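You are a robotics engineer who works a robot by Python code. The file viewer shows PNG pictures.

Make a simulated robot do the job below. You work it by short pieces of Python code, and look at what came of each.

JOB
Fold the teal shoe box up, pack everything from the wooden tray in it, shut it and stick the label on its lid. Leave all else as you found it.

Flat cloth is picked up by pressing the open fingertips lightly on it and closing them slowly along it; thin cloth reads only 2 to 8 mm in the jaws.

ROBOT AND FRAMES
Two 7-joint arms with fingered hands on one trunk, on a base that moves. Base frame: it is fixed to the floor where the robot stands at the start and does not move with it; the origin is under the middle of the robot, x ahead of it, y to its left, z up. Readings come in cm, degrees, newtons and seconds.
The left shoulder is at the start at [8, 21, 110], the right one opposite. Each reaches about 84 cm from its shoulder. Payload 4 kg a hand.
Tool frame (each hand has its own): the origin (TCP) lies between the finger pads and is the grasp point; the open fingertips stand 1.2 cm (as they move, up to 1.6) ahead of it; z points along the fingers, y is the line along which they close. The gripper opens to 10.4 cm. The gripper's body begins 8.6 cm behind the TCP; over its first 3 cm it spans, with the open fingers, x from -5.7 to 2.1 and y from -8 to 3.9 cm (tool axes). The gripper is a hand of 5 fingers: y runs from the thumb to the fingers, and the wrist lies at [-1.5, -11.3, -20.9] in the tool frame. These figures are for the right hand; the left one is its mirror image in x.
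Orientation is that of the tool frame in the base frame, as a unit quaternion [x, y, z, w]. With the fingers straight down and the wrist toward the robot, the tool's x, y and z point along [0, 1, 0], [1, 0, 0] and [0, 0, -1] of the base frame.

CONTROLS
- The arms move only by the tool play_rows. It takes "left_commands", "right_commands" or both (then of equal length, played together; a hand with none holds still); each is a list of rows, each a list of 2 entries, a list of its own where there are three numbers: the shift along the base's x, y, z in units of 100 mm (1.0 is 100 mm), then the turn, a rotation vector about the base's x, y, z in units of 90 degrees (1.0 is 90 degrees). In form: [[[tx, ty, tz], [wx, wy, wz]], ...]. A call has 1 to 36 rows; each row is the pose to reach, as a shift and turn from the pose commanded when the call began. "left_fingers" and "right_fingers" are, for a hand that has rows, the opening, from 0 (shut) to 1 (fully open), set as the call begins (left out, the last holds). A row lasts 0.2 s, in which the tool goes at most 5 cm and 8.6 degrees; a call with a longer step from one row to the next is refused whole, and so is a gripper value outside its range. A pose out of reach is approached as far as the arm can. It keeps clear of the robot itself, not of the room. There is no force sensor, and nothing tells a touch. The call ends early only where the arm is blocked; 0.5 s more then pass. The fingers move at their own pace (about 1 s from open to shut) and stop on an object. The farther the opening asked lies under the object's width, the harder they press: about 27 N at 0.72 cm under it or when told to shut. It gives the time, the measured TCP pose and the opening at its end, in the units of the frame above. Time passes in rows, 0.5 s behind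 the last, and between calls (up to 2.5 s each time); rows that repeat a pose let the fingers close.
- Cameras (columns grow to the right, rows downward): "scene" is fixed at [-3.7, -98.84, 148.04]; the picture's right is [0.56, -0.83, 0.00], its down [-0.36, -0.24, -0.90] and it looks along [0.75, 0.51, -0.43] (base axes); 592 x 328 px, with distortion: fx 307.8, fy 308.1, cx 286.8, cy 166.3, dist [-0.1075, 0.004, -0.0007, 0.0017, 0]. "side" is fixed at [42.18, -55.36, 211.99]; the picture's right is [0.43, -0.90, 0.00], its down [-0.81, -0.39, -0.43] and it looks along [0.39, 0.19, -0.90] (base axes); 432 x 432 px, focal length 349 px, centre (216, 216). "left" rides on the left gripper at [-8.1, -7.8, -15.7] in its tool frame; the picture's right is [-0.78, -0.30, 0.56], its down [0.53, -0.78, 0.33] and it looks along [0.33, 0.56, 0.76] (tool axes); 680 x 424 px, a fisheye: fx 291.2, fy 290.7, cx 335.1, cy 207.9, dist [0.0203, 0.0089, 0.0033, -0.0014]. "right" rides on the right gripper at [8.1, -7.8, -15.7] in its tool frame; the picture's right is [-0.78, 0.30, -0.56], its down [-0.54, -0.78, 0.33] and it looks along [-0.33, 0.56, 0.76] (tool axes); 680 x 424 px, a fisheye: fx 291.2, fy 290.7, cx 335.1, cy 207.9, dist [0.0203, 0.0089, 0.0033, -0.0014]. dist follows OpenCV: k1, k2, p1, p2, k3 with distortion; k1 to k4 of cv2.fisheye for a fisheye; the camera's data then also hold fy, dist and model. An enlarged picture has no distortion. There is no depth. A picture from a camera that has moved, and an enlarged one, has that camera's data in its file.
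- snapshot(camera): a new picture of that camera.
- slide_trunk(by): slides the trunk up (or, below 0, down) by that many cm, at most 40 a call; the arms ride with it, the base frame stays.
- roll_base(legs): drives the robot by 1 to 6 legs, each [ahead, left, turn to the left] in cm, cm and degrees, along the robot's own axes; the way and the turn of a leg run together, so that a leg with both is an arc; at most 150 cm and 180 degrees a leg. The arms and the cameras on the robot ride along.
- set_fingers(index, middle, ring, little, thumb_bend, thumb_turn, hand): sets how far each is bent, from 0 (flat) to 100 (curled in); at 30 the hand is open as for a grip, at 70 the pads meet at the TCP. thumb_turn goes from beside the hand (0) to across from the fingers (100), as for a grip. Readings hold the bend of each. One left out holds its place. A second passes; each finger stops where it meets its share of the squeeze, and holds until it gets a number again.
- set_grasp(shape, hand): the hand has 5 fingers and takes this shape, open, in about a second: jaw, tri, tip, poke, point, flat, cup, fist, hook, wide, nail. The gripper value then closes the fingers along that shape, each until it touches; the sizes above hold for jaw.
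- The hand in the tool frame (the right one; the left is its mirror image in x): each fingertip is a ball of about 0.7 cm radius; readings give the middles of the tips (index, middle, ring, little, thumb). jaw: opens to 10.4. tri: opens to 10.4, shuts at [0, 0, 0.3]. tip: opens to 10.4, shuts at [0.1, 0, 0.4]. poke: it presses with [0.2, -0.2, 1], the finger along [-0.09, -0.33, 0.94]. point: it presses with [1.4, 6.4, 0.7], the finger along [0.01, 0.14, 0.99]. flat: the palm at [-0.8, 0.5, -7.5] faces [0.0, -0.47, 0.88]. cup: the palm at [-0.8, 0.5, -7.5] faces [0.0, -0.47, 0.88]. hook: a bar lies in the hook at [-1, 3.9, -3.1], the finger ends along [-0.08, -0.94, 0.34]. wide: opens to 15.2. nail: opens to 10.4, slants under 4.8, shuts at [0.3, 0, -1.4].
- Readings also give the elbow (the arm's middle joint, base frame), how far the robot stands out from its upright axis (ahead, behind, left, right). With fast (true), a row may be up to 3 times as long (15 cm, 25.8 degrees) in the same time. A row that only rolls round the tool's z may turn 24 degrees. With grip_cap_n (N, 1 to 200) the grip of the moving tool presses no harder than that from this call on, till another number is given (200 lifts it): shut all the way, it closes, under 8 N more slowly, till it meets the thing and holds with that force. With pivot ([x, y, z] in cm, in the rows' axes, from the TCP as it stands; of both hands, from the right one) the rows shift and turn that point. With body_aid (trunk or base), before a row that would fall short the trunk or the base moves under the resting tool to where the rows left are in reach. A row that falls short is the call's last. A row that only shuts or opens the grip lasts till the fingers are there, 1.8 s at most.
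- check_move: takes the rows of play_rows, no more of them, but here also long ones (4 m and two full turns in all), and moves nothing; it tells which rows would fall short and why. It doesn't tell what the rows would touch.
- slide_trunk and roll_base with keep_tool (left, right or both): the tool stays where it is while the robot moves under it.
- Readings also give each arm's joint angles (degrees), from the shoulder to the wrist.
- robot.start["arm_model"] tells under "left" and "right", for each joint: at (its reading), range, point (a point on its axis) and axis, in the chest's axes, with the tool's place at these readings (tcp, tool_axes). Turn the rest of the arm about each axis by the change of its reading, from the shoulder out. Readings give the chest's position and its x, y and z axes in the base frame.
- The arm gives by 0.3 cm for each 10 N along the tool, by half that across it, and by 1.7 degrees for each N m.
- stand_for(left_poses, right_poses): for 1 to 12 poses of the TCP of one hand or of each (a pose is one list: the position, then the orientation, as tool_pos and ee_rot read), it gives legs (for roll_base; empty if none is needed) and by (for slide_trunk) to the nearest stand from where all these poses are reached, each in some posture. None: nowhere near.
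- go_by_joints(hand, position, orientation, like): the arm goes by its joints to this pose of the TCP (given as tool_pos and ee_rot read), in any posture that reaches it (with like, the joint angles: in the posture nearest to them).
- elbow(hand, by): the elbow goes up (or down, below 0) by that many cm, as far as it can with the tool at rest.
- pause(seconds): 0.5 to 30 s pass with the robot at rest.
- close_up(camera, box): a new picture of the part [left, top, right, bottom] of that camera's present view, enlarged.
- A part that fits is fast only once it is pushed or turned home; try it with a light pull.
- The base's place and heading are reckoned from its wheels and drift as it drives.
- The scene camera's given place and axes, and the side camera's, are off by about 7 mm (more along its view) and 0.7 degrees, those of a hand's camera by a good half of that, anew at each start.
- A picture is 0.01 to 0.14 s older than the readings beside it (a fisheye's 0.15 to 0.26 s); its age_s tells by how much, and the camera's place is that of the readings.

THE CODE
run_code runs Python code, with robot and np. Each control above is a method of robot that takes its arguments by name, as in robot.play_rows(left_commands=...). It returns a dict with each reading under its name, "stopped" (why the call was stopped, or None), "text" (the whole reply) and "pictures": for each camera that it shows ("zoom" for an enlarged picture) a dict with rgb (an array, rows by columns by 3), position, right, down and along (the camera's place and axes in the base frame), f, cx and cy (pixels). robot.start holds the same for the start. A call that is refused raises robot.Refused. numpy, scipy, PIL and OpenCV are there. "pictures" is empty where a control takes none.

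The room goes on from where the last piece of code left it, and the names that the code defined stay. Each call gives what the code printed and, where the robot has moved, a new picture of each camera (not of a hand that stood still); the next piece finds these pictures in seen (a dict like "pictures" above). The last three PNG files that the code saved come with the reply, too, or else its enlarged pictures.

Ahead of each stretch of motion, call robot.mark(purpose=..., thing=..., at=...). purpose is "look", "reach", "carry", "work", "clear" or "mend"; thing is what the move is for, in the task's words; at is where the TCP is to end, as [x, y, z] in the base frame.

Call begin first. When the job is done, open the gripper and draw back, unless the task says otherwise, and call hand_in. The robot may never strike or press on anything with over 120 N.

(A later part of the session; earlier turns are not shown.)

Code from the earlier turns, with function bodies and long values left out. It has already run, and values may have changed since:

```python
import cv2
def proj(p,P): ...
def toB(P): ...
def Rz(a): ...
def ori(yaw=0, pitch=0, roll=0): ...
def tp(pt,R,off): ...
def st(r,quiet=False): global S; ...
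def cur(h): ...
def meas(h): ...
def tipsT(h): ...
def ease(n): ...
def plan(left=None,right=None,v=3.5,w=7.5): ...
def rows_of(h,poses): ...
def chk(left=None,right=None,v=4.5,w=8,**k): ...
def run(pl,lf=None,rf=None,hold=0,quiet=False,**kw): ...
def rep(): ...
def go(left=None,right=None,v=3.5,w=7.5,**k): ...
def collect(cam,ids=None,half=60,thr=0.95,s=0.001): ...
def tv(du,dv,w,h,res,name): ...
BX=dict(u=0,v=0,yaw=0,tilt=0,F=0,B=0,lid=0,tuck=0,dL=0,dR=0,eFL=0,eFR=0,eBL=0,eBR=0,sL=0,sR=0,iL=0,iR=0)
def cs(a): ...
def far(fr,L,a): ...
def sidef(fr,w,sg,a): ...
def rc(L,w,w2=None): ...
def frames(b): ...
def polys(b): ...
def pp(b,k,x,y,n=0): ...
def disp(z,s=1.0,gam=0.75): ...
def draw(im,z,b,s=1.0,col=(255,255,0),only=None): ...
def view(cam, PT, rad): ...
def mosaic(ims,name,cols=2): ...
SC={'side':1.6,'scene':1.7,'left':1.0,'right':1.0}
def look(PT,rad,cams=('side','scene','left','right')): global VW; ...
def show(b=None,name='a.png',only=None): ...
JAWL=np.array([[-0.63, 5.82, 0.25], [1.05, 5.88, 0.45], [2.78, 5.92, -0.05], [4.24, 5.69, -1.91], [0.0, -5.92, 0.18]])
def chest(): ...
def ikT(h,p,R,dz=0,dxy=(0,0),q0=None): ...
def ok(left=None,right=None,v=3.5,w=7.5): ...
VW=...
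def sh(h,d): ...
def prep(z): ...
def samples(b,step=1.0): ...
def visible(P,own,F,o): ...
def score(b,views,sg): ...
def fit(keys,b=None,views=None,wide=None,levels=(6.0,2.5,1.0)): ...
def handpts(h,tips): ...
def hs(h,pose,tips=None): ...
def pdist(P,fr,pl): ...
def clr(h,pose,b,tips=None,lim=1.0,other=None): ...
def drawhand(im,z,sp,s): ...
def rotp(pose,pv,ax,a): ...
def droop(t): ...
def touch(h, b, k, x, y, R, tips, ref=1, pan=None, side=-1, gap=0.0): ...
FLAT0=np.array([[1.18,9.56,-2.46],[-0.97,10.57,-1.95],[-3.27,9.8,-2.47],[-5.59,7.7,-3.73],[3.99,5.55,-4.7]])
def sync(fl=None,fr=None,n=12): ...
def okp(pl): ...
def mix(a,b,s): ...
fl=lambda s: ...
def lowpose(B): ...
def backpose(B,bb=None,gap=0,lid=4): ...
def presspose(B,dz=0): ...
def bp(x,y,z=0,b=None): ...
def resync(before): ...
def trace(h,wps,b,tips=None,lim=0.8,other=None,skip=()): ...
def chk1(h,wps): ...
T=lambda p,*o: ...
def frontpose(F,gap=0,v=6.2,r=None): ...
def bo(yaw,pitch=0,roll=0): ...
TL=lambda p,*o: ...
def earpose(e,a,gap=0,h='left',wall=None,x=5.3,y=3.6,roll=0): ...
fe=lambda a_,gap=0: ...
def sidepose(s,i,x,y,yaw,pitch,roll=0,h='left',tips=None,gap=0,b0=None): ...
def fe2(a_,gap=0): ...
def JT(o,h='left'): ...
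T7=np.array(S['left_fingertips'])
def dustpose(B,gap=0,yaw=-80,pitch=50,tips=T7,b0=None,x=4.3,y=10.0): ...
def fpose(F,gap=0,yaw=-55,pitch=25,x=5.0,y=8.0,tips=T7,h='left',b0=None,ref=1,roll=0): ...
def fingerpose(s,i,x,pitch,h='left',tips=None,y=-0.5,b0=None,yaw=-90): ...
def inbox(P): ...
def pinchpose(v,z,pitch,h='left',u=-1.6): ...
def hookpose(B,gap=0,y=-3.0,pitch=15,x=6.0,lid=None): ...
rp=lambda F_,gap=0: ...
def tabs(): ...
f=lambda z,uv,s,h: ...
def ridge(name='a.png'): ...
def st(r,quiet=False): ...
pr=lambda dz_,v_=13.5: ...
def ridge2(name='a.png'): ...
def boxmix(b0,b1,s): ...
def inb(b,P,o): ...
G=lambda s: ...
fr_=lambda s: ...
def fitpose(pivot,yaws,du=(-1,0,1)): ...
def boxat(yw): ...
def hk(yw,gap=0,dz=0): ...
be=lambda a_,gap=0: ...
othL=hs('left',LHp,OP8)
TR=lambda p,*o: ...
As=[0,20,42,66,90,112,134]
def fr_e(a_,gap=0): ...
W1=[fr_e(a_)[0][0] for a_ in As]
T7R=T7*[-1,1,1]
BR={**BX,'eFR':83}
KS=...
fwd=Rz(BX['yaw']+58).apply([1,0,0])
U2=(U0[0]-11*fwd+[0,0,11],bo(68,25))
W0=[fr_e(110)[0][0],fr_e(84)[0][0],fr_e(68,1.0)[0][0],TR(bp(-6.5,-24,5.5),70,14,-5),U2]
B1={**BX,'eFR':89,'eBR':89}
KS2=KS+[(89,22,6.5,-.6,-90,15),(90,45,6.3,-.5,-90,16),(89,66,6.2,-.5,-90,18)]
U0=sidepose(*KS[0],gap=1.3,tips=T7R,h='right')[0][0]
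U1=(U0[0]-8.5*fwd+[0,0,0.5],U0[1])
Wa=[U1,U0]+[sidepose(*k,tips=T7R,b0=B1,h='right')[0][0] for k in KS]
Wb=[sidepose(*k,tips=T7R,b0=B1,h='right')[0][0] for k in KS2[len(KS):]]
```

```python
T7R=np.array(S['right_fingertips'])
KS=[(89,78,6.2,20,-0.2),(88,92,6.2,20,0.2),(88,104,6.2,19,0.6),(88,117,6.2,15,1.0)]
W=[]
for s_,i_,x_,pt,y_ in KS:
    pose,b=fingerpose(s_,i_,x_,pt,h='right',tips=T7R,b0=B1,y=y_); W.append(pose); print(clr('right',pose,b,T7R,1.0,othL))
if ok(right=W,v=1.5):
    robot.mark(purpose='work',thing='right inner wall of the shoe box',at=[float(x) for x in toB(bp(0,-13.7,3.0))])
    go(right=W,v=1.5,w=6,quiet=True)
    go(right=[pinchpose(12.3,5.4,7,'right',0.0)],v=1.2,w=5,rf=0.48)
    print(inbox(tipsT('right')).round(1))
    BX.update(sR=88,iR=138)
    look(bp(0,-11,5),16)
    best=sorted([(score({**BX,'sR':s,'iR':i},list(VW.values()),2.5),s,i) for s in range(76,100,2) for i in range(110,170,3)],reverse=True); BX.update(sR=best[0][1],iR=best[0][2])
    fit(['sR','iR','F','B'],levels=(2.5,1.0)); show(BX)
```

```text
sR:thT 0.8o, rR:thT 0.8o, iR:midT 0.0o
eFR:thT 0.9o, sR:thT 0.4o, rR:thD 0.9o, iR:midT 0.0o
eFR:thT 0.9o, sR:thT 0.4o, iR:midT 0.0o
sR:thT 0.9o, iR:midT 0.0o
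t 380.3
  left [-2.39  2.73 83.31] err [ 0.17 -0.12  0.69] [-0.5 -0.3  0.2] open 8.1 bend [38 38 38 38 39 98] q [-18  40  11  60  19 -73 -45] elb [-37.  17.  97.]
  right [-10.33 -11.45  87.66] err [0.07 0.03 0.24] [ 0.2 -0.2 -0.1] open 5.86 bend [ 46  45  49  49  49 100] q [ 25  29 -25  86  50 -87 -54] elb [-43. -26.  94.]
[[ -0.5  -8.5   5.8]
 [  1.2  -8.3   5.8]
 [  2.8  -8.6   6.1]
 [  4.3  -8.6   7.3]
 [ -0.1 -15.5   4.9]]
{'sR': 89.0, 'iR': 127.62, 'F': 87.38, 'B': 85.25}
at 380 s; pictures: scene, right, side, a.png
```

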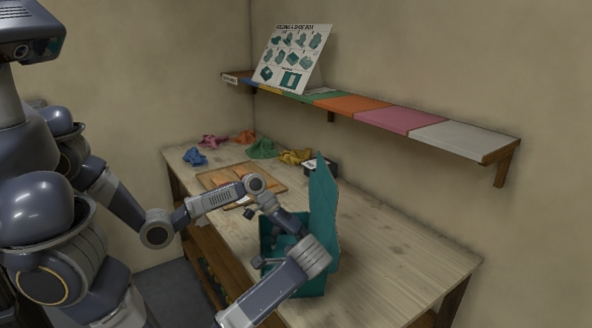

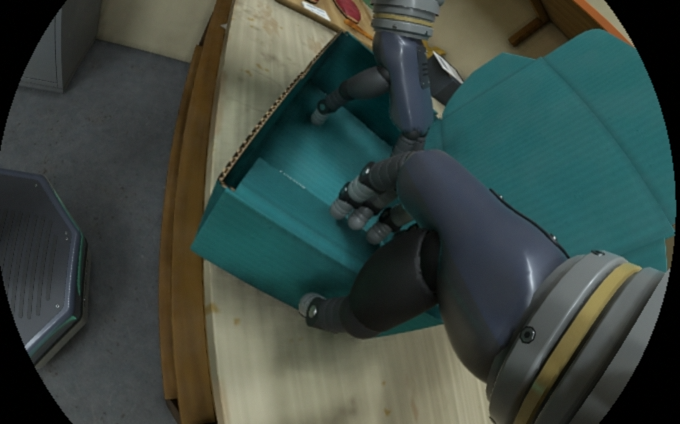

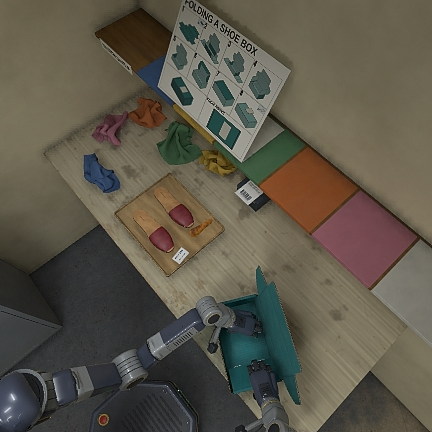

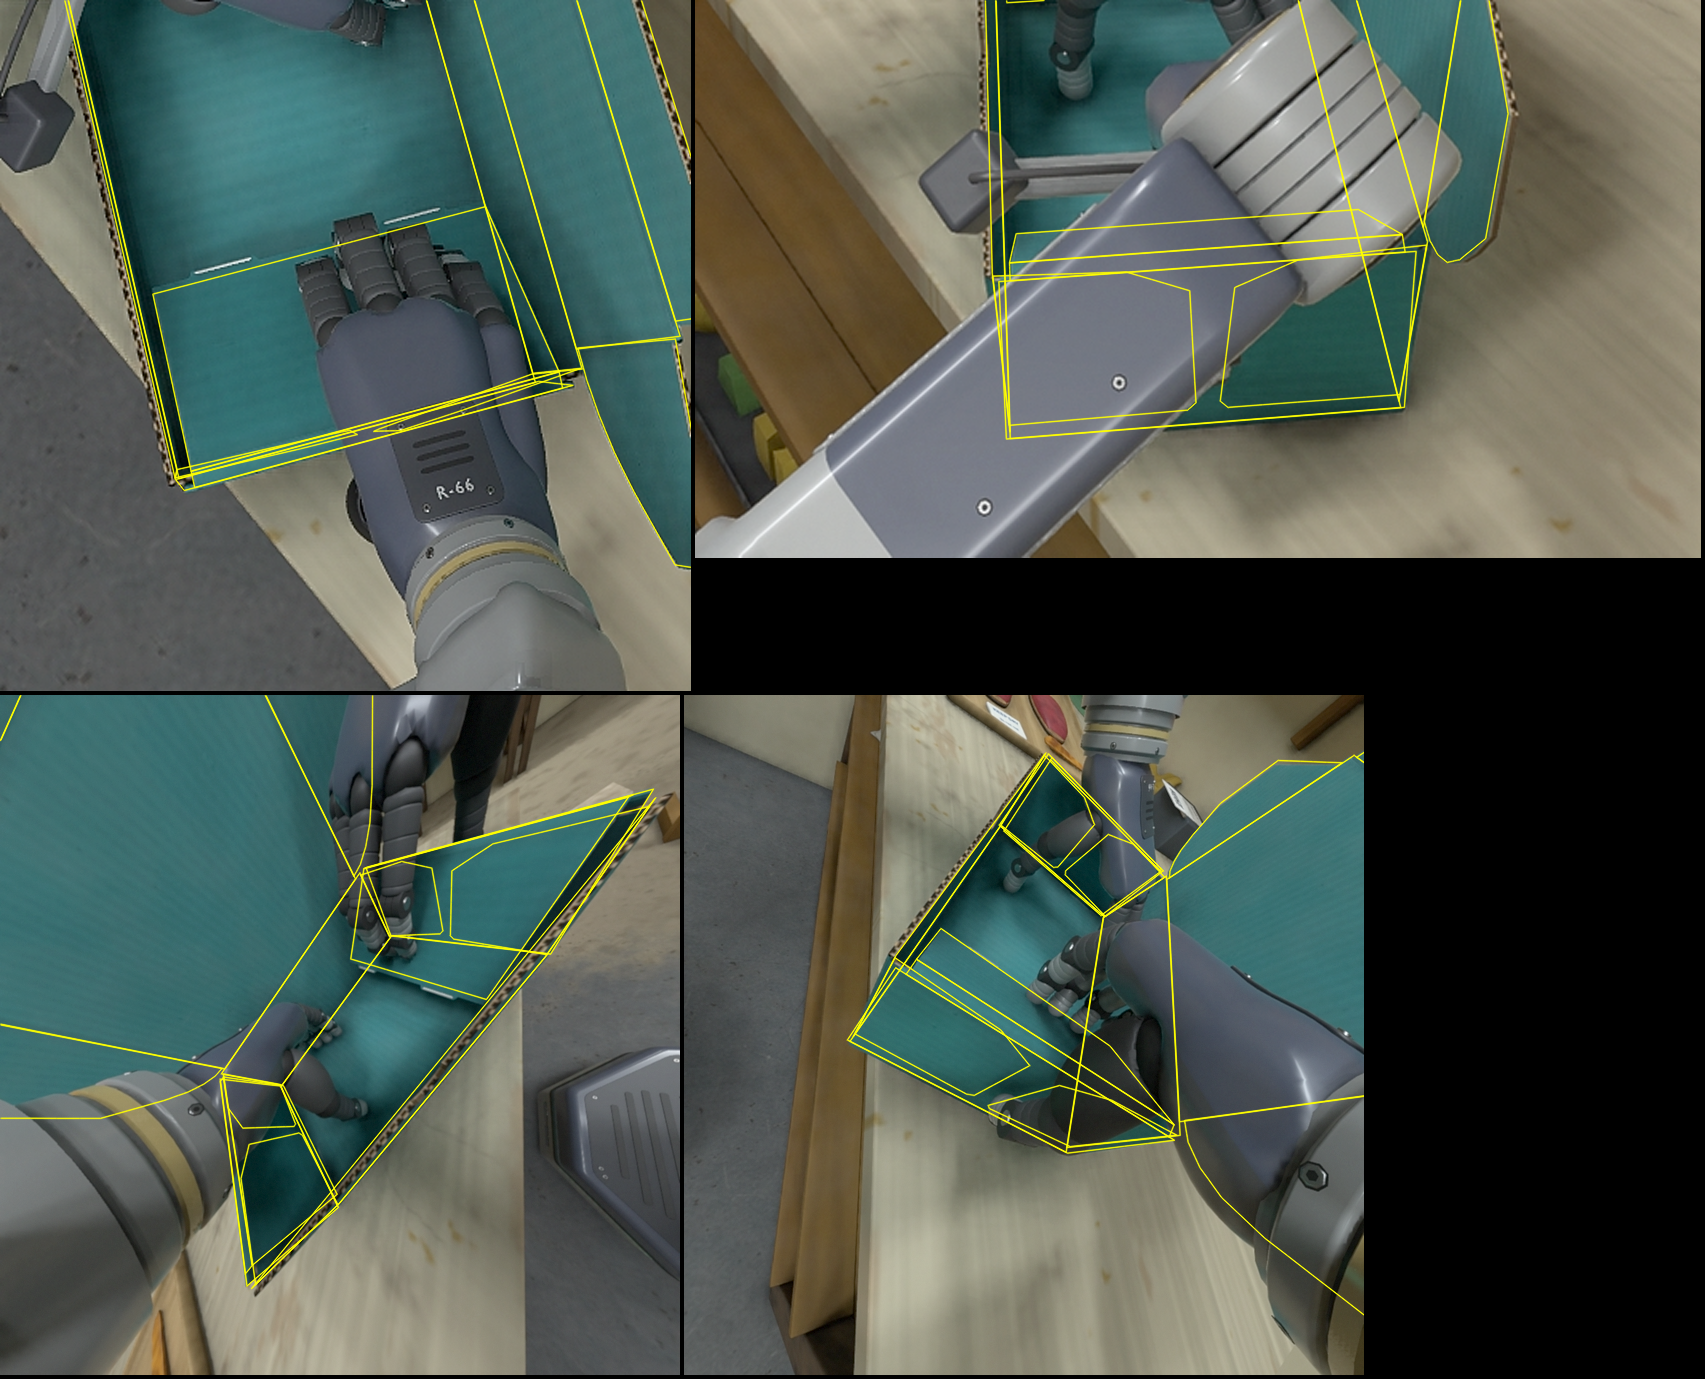

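```python
go(right=[pinchpose(12.55,4.6,5,'right',0.0)],v=0.7,w=5,rf=0.38,hold=1)
print(inbox(tipsT('right')).round(1)[[1,4]])
if S['right_opening']<4.6:
    go(right=[pinchpose(13.25,3.7,1,'right',0.0)],v=0.7,w=5,rf=0.2,hold=0)
    print(inbox(tipsT('right')).round(1)[[1,4]])
    if S['right_opening']<2.8:
        go(right=[pinchpose(13.75,3.1,0,'right',0.0)],v=0.7,w=5,rf=0.0,hold=2)
        print(inbox(tipsT('right')).round(1))
def tabsR():
    z=view('left',bp(0,-13.4,3),9); z2=view('side',bp(-4.2,-13,0.3),4); z3=view('right',bp(-7.4,-13.7,8.6),2.5)
    im2=disp(z2,1.6,0.45)
    for q_ in [(-5.85,-13.18,.25),(-5.85,-13.66,.25)]:
        cv2.circle(im2,tuple((proj(z2,toB(bp(*q_)))[0]*1.6).astype(int)),3,(255,0,0),-1)
    mosaic([disp(z,1.0,0.5),im2,disp(z3,1.0,0.5)],'a.png')
tabsR()
```

```text
t 382.2
  left [-2.4   2.71 83.31] err [ 0.16 -0.14  0.69] [-0.4 -0.4  0.2] open 8.1 bend [38 38 38 38 39 99] q [-18  40  11  60  19 -73 -45] elb [-37.  17.  97.]
  right [-10.5  -11.93  86.72] err [ 0.02 -0.23  0.1 ] [-0.1 -0.4 -0.2] open 3.88 bend [ 56  55  56  58  56 100] q [ 25  29 -25  86  48 -87 -53] elb [-43. -26.  94.]
[[  1.2 -10.    4.6]
 [  0.1 -15.1   4.3]]
t 383.1
  left [-2.43  2.72 83.31] err [ 0.13 -0.13  0.69] [-0.4 -0.4  0.2] open 8.09 bend [38 38 38 38 39 99] q [-18  40  11  60  19 -73 -45] elb [-37.  17.  97.]
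  right [-10.8  -12.51  86.15] err [ 0.05 -0.19  0.43] [ 0.2 -0.3 -0.4] open 2.93 bend [ 62  61  61  62  60 100] q [ 25  30 -26  85  45 -89 -52] elb [-42. -26.  94.]
[[  1.2 -11.3   3.8]
 [  0.1 -14.9   3.9]]
at 383 s; pictures: scene, right, side, a.png
```

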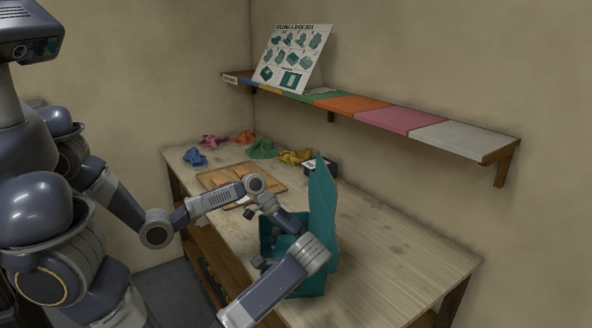

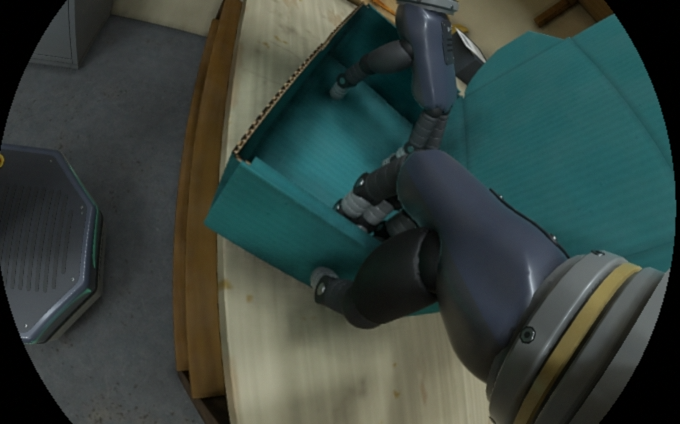

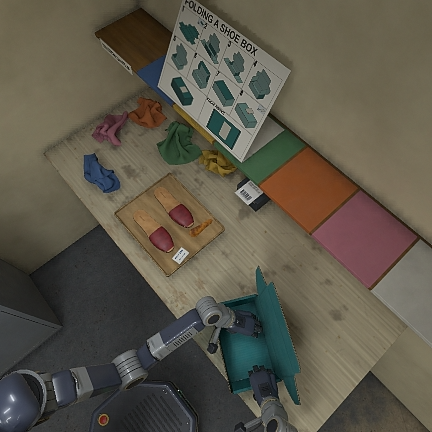

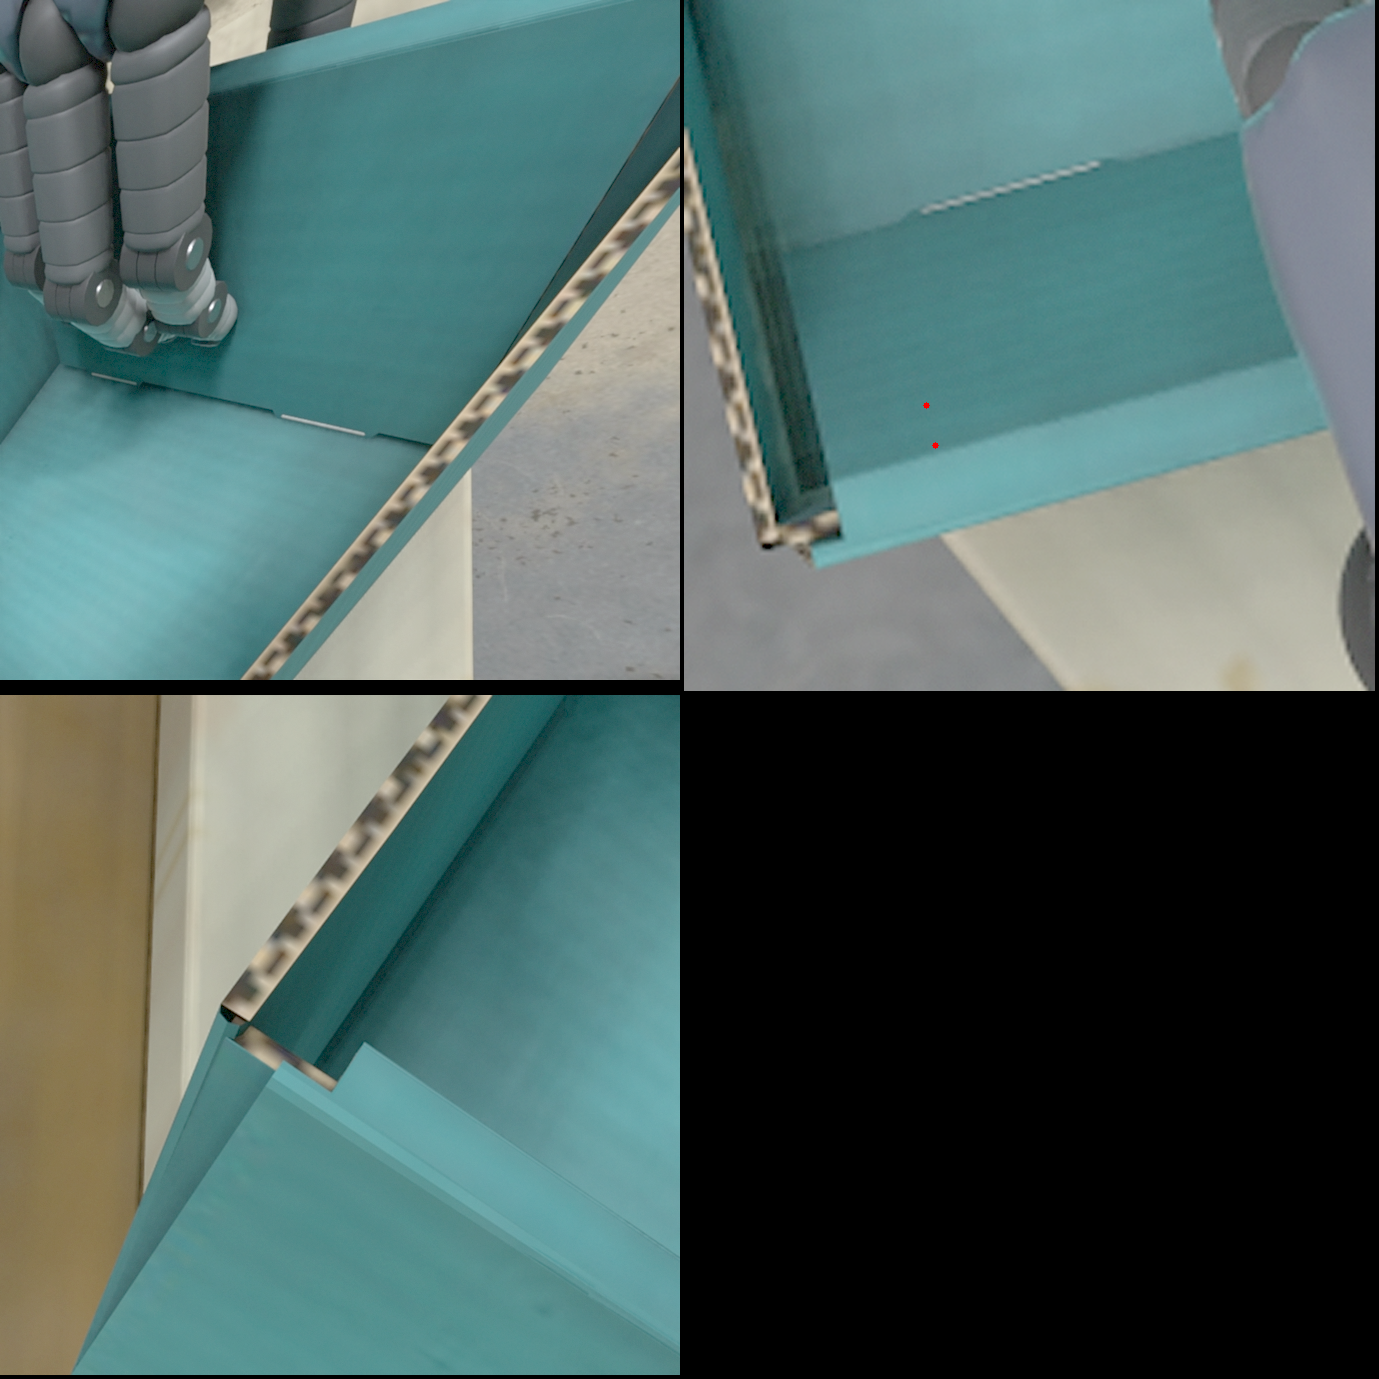

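```python
go(right=[pinchpose(13.7,4.35,5,'right',0.0)],v=0.5,w=4,rf=0.0,hold=2)
print(inbox(tipsT('right')).round(1)); tabsR()
```

```text
t 384.4
  left [-2.26  2.76 83.36] err [ 0.3  -0.09  0.74] [-0.4 -0.4  0.2] open 8.09 bend [38 39 38 38 39 99] q [-18  40  11  60  19 -73 -45] elb [-37.  17.  97.]
  right [-11.12 -12.92  86.19] err [-0.06 -0.2  -0.18] [ 0.1 -0.  -0.3] open 1.58 bend [ 69  68  66  66  66 100] q [ 27  28 -25  86  48 -88 -55] elb [-44. -26.  94.]
[[ -0.6 -12.8   4.1]
 [  1.1 -12.6   4.1]
 [  2.7 -12.5   4.4]
 [  4.2 -12.6   5.4]
 [  0.  -14.6   4.1]]
at 384 s; pictures: scene, right, side, a.png
```

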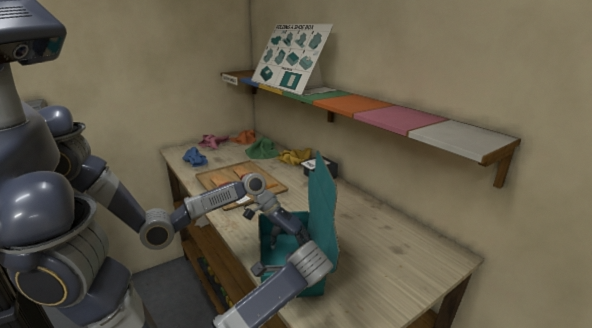

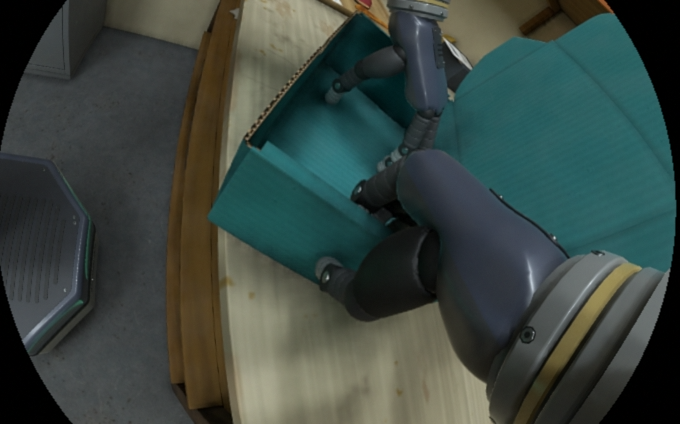

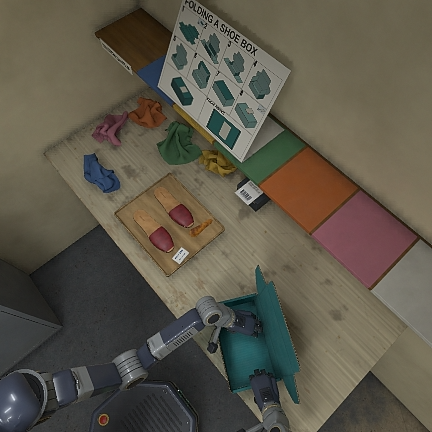

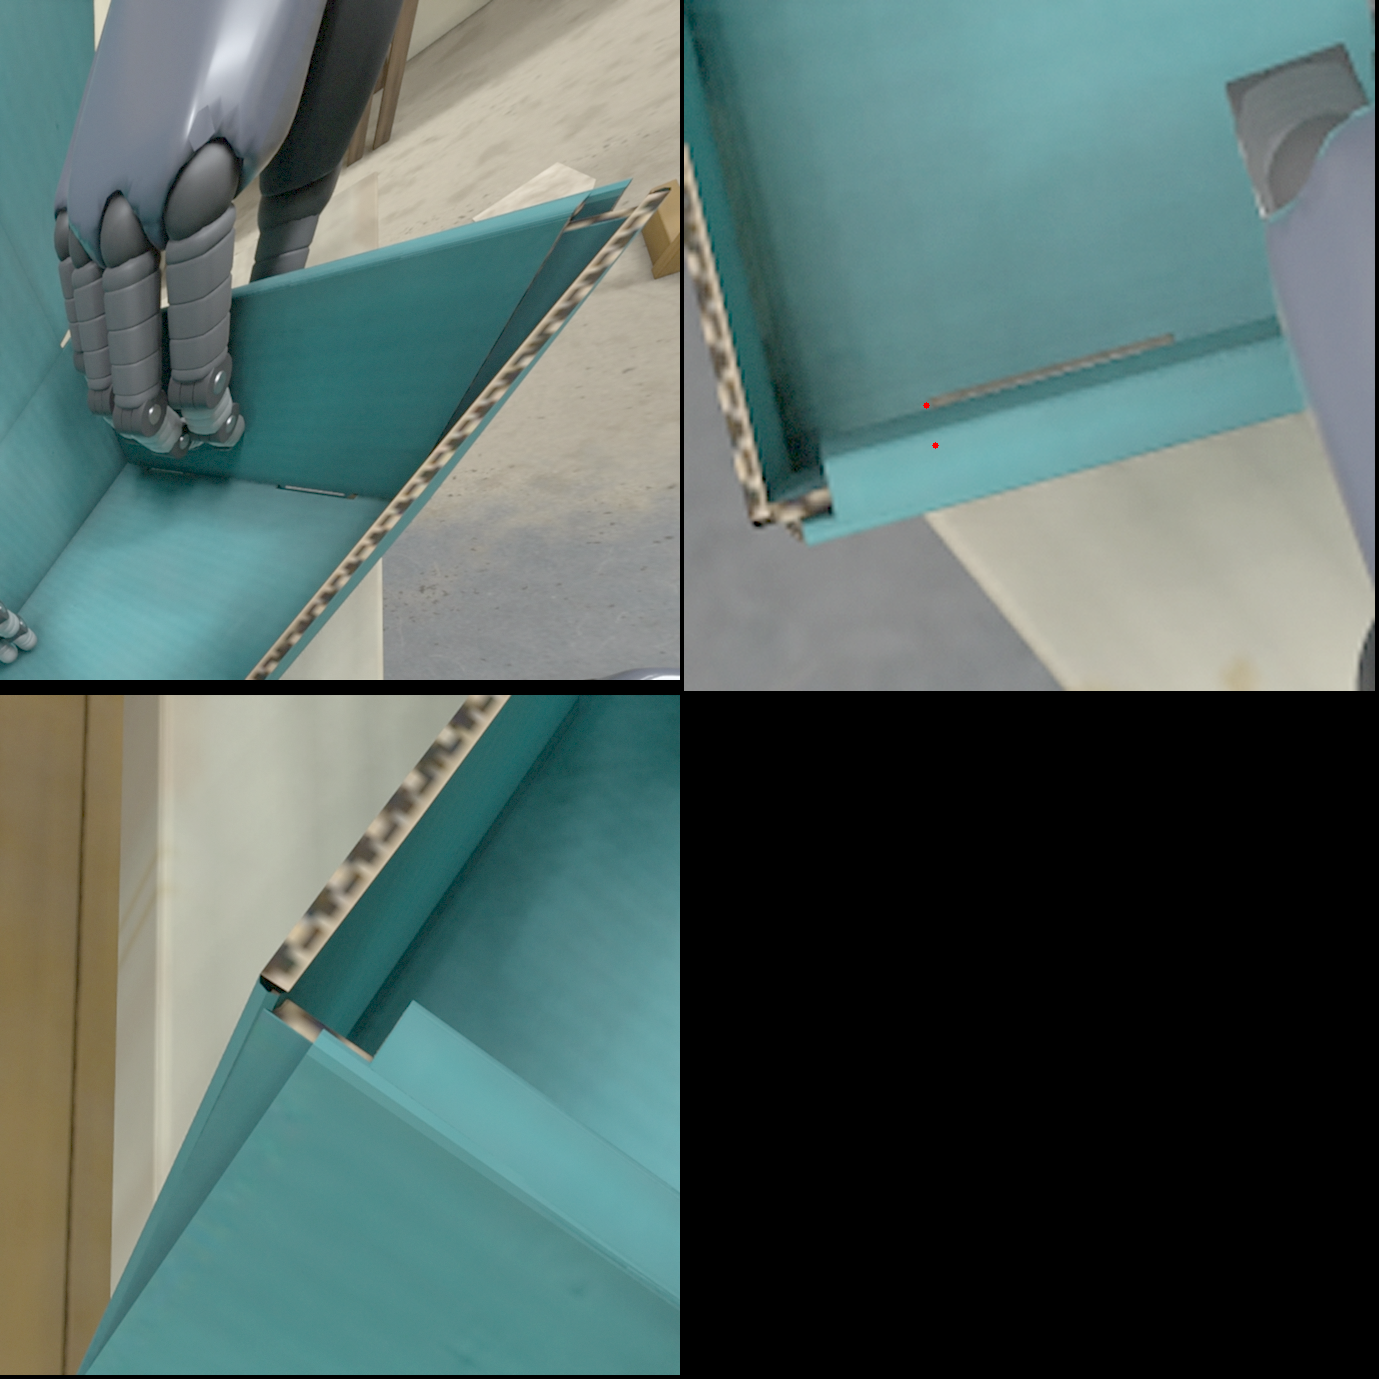

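```python
go(right=[pinchpose(13.6,3.8,0,'right',0.0)],v=0.4,w=3,rf=0.0,grip_cap_n=8,quiet=True)
T8L=np.array(S['left_fingertips'])
prl=lambda dz_,v_=13.5: tp(bp(-5.5,-v_,9.78+dz_),bo(6,12),T8L[1])
c=cur('left')
W=[(c[0]+[0,0,5],c[1]),(bp(-2.0,2,12.5),bo(-14,6)),(bp(-9.5,-8,12.5),bo(2,11)),prl(1.8),prl(0.5)]
othR=hs('right',meas('right')); BX.update(sR=90,iR=180)
if trace('left',W,BX,T8L,1.0,othR,skip=('base','table')) and ok(left=W):
    robot.mark(purpose='work',thing='top of the right side wall of the shoe box',at=[float(x) for x in toB(prl(0)[0])])
    go(left=W,v=3.0,w=6)
    look(bp(0,-6,5),20); fit(['u','v','yaw'],levels=(2.5,1.0))
    print(inbox(tipsT('left')).round(2),inbox(tipsT('right')).round(2)[[1,4]])
    ims=[disp(view(c_,bp(-6.0,-13.6,9.3),r_),SC[c_],0.55) for c_,r_ in(('side',4),('scene',4),('left',3),('right',3))]; mosaic(ims,'a.png')
```

```text
l 0 / 19 B:ringP 0.7i
   l 1 / 19 B:ringP 0.8i
   l 2 / 19 B:ringP 0.9i, lid:ringP 1.0i
   l 14 / 19 HAND:indT-palm 2.5
   l 15 / 19 HAND:indT-palm 2.5
   l 16 / 19 HAND:midD-palm 2.5
   l 17 / 19 HAND:midD-palm 2.4
   l 18 / 19 sR:midT 1.0i, rR:midT 0.9o, iR:midT 0.9i, HAND:midP-palm 2.2
t 389.2
  left [-20.71  -9.36  91.78] err [ 0.02 -0.04  0.11] [-0.2 -0.2 -0.2] open 8.23 bend [38 38 38 38 38 98] q [-51  18  -1 105 -22 -78  25] elb [-50.  17.  92.]
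  right [-10.9  -12.71  86.04] err [ 0.11 -0.08  0.22] [ 0.3 -0.4 -0.3] open 0.94 bend [ 67  68  67  67  67 100] q [ 25  30 -26  85  44 -89 -52] elb [-42. -26.  94.]
{'u': -4.58, 'v': -0.46, 'yaw': -28.1}
[[ -5.16 -15.51  10.38]
 [ -5.31 -13.88  10.48]
 [ -5.59 -12.29  10.7 ]
 [ -5.97 -10.77  12.32]
 [-14.8  -15.98   8.4 ]] [[  1.28 -12.66   3.82]
 [  0.1  -14.64   3.68]]
at 389 s; pictures: scene, right, left, side, a.png
```

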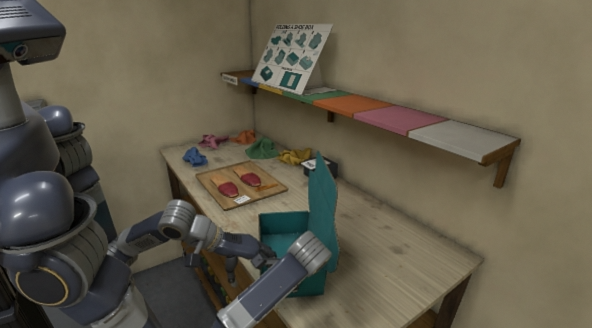

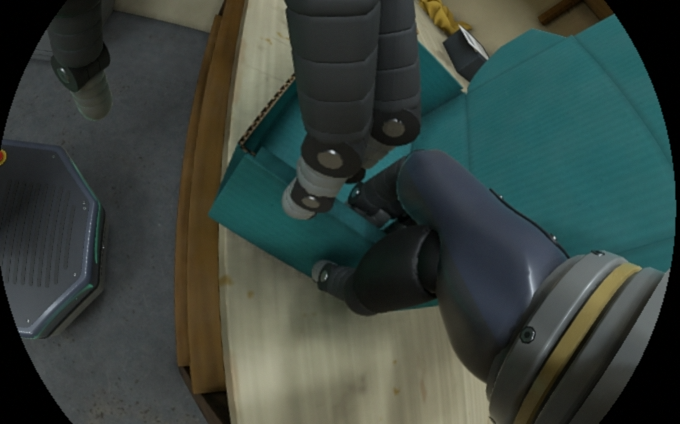

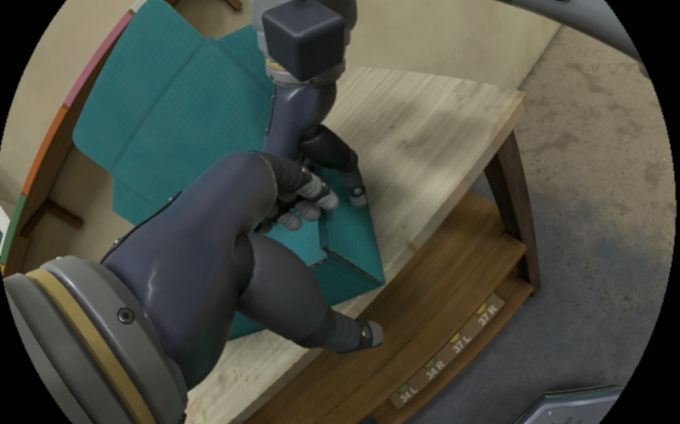

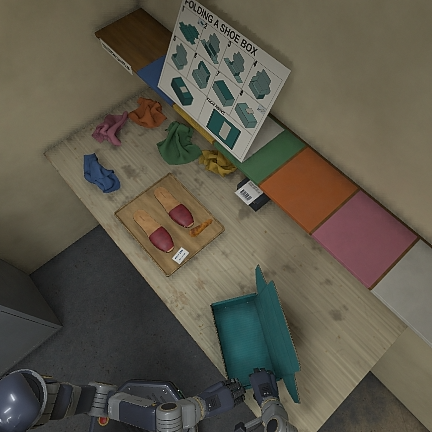

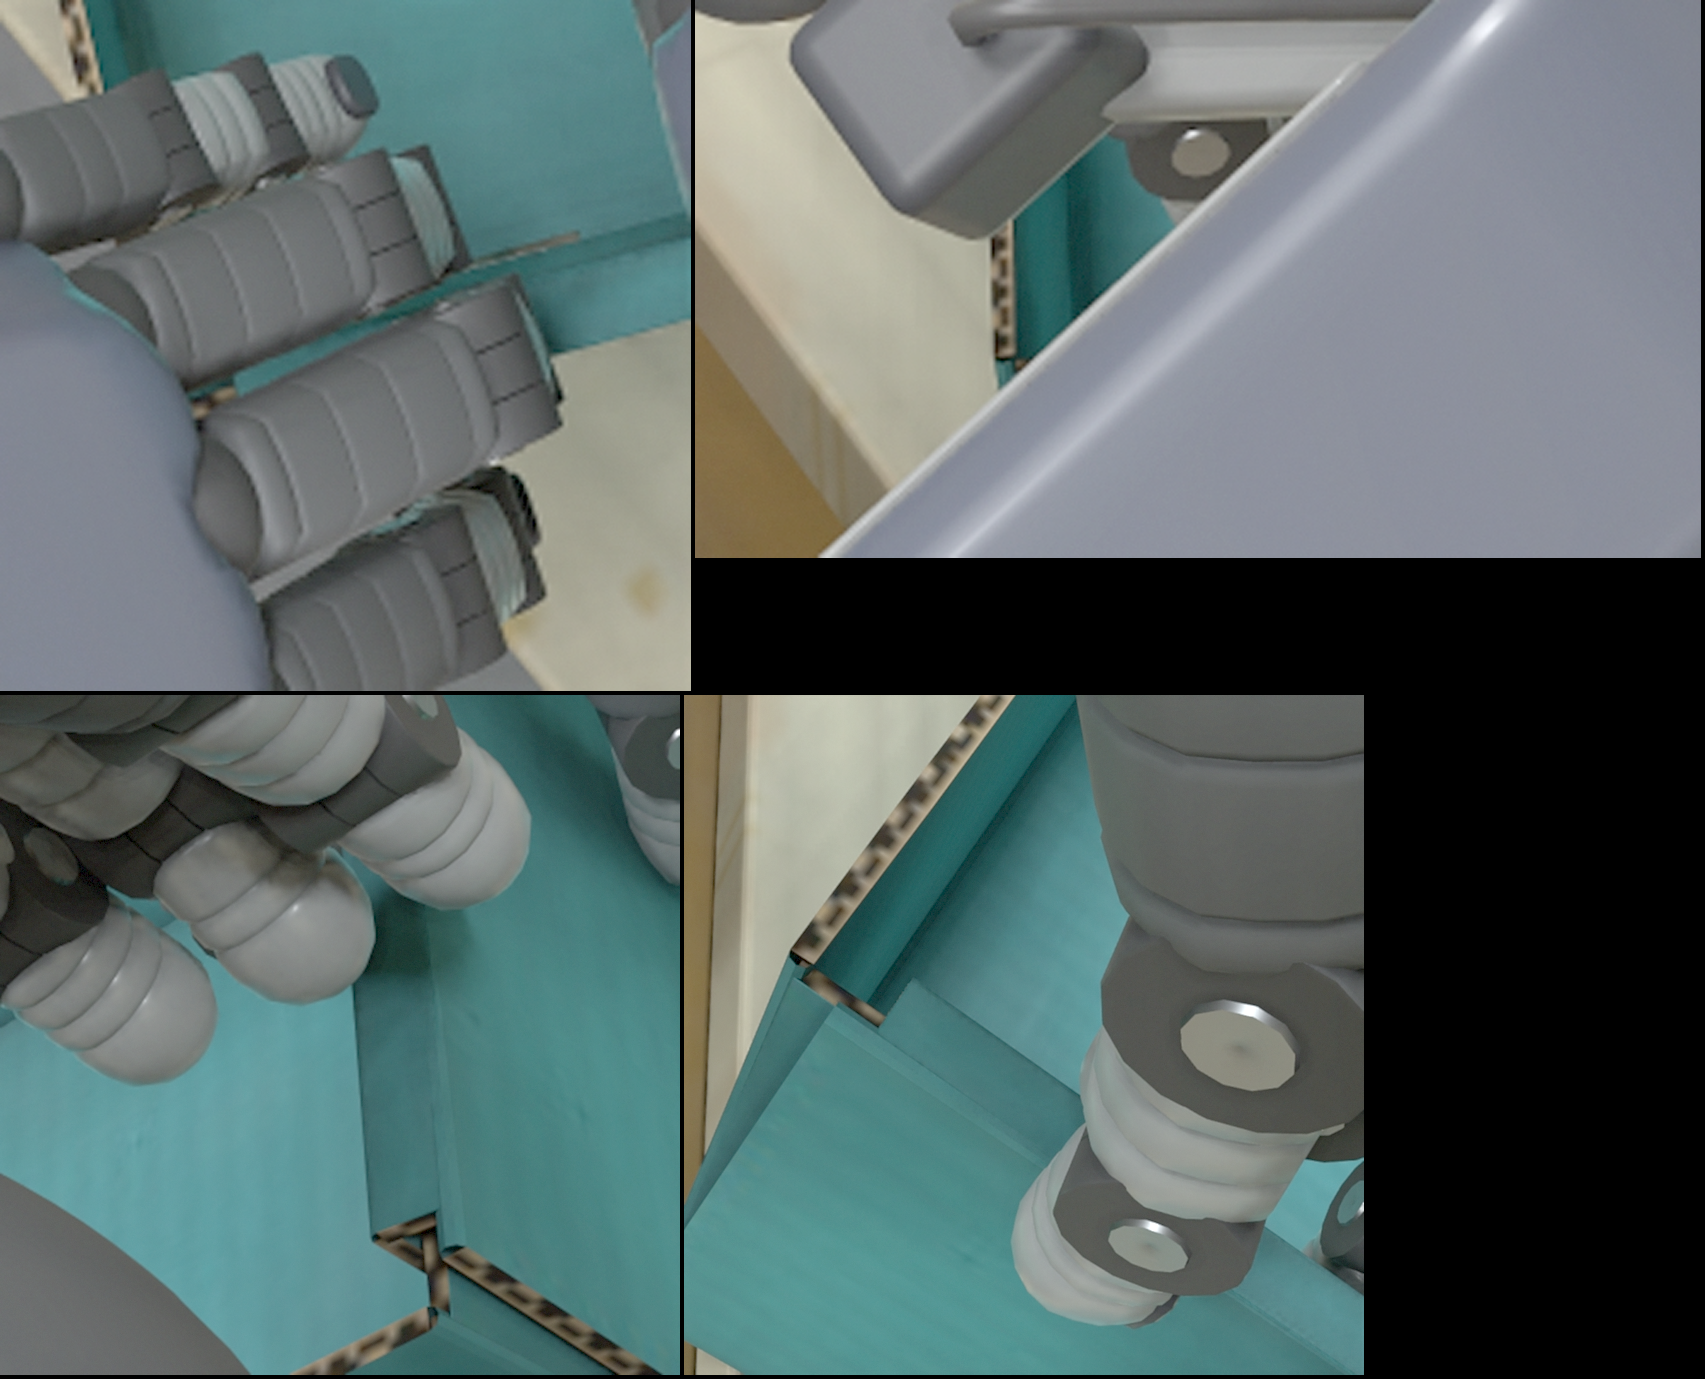

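```python
prl=lambda dz_,v_=13.4: tp(bp(-5.5,-v_,9.78+dz_),bo(6,12),T8L[1])
go(left=[prl(0.1),prl(-2.1)],v=0.45,w=3,hold=1)
print(inbox(tipsT('left')).round(2)[:3])
ims=[disp(view(c_,P_,r_),SC[c_],0.55) for c_,P_,r_ in(('left',bp(-7.0,-13.7,8.8),2.0),('right',bp(-7.4,-13.7,8.8),1.8),('side',bp(-2.5,-13.6,0.5),4))]; mosaic(ims,'a.png')
```

```text
t 390.9
  left [-20.56  -9.13  90.56] err [ 0.09 -0.08  1.49] [-1.4 -3.  -0.1] open 8.17 bend [38 38 38 38 38 98] q [-51  14  -1 104 -24 -72  27] elb [-51.  18.  91.]
  right [-10.97 -12.69  86.02] err [ 0.05 -0.07  0.2 ] [ 0.2 -0.5 -0.5] open 0.94 bend [ 67  68  67  67  67 100] q [ 25  30 -26  84  44 -89 -52] elb [-42. -26.  94.]
[[ -5.18 -15.24   9.41]
 [ -5.42 -13.49   9.49]
 [ -5.63 -12.02   9.73]]
at 391 s; pictures: scene, left, side, a.png
```

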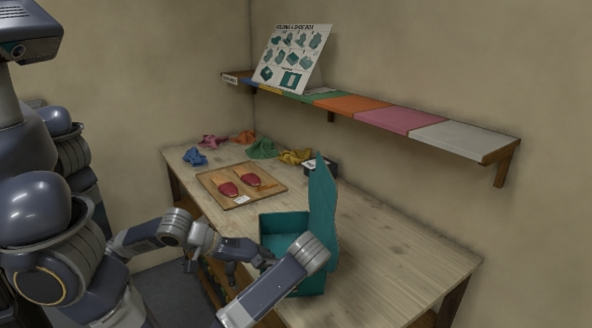

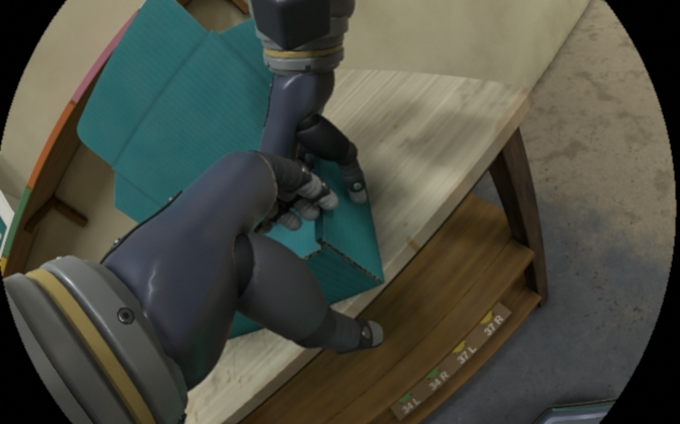

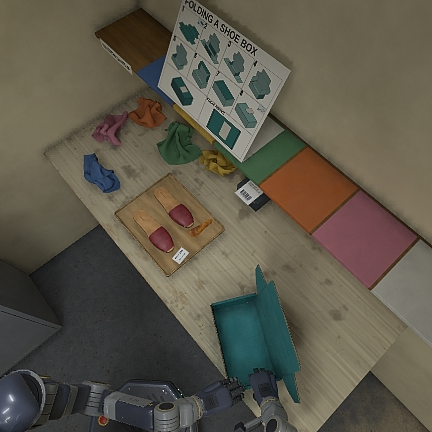

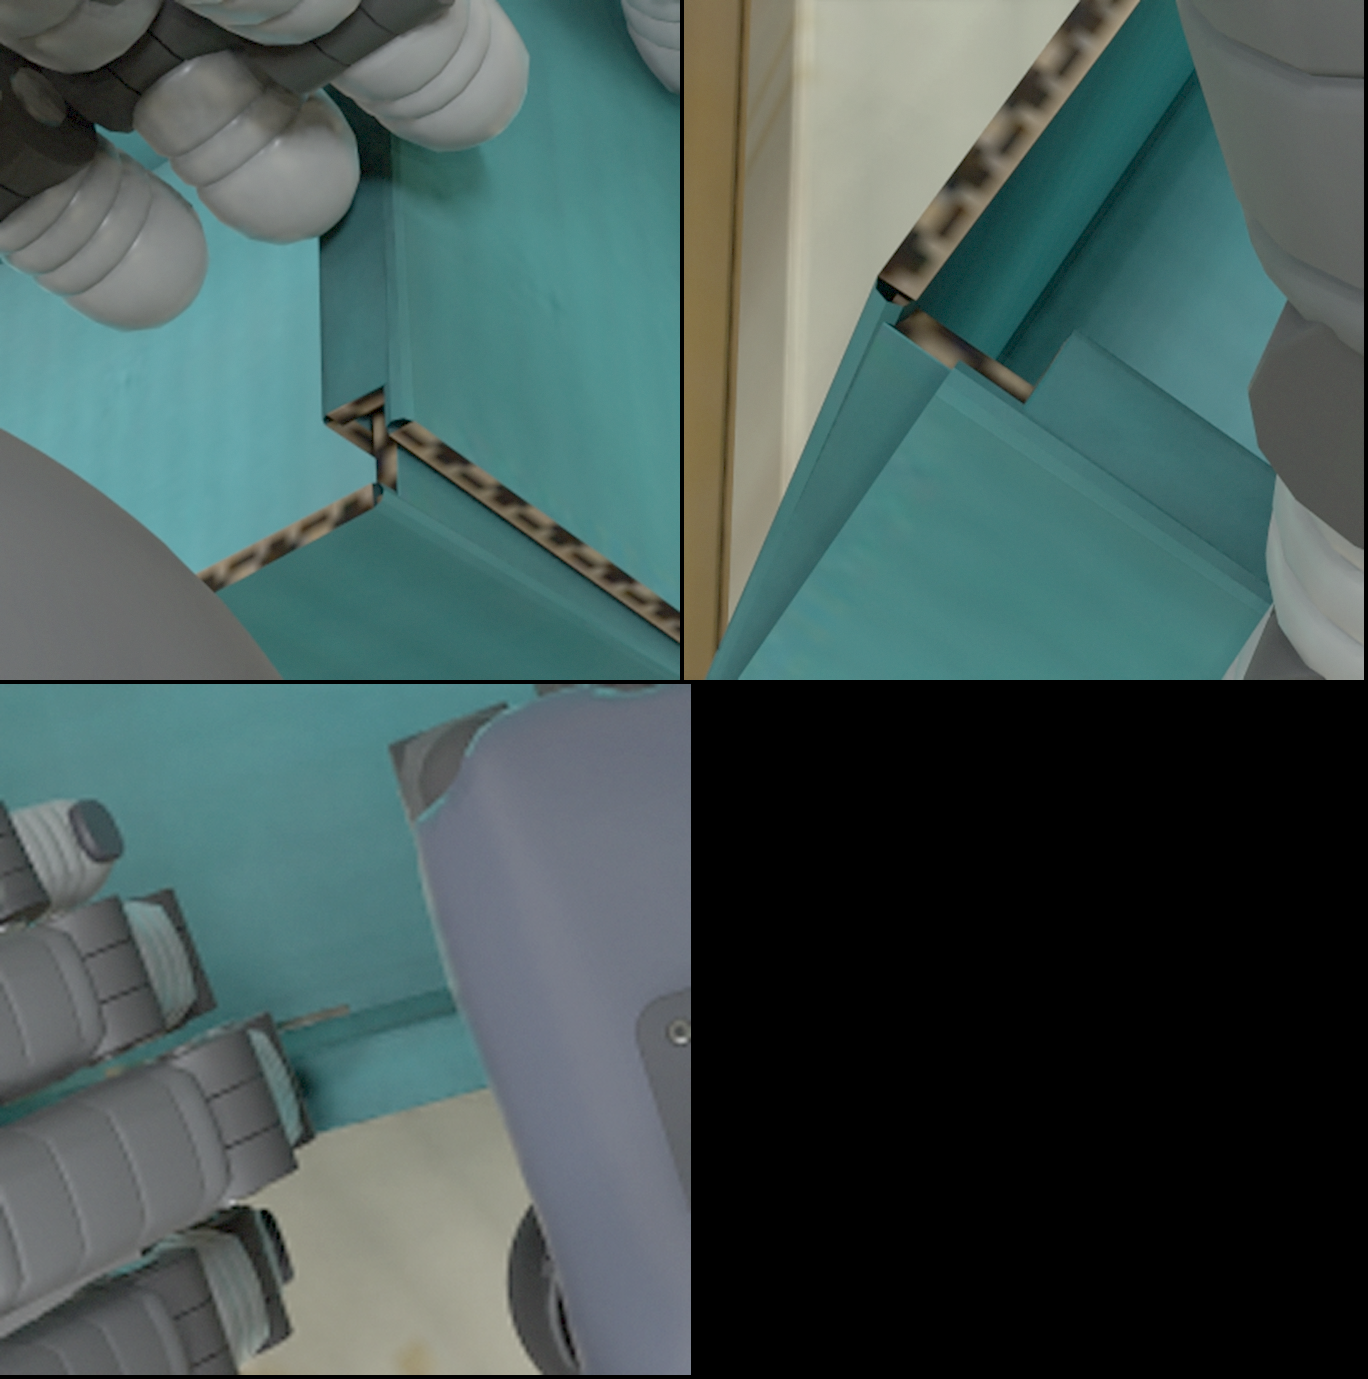

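```python
B0_=dict(BX); piv=np.array([0,6.0,0]); P0=bp(*piv)
def boxat2(s):
    yw=B0_['yaw']*(1-s)+1.0*s; o=P0[:2]-Rz(yw).apply(piv)[:2]+np.array([0.5,2.5])*s; return {**B0_,'u':o[0],'v':o[1],'yaw':yw}
c=cur('right'); Pb=inbox(c[0]); print(Pb, boxat2(1)['u'],boxat2(1)['v'])
G=lambda s: inb(boxat2(s),(Pb[0],Pb[1],Pb[2]+0.25),(90,0,0))
robot.mark(purpose='clear',thing='right side wall of the shoe box',at=[float(x) for x in toB(np.array([-22.,14,98]))])
l0=prl(2.0); l1=(np.array([-23.,16,99]),ori(-8,8))
go(left=[l0],right=[G(0)],v=2,w=5,quiet=True,grip_cap_n=200)
pl=sync(lambda s:mix(l0,l1,s),G,10)
if okp(pl):
    robot.mark(purpose='carry',thing='shoe box, set square on the table',at=[float(x) for x in toB(G(1)[0])])
    run(pl)
    BX.update(boxat2(1)); BX.update(eFR=90,eBR=90)
    look(bp(0,0,6),26); fitpose((Pb[0],Pb[1],0),np.arange(-15,8,1.5)); fit(['F','B','lid','dL','dR','tuck'],levels=(2.5,1.0)); show(BX)
```

```text
[  0.06 -13.77   3.8 ] -1.153394865037612 1.3361846374088096
t 395.2
  left [-22.92  15.86  99.1 ] err [ 0.08 -0.14  0.1 ] [-0.5 -0.3  0. ] open 8.27 bend [38 38 38 38 38 98] q [ -26   12   17  138   -3 -104   -2] elb [-51.  20.  91.]
  right [ -0.79 -12.47  86.26] err [ 0.07 -0.04  0.19] [ 0.1 -0.1 -0.4] open 0.69 bend [ 67  70  70  70  68 100] q [ 12  61 -26  32  59 -90 -89] elb [-30. -26. 105.]
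{'u': 0.24, 'v': 1.42, 'yaw': -5.52}
{'F': 87.38, 'B': 85.25, 'lid': 0.62, 'dL': 0.38, 'dR': 2.5, 'tuck': 1.88}
at 395 s; pictures: scene, right, left, side, a.png
```

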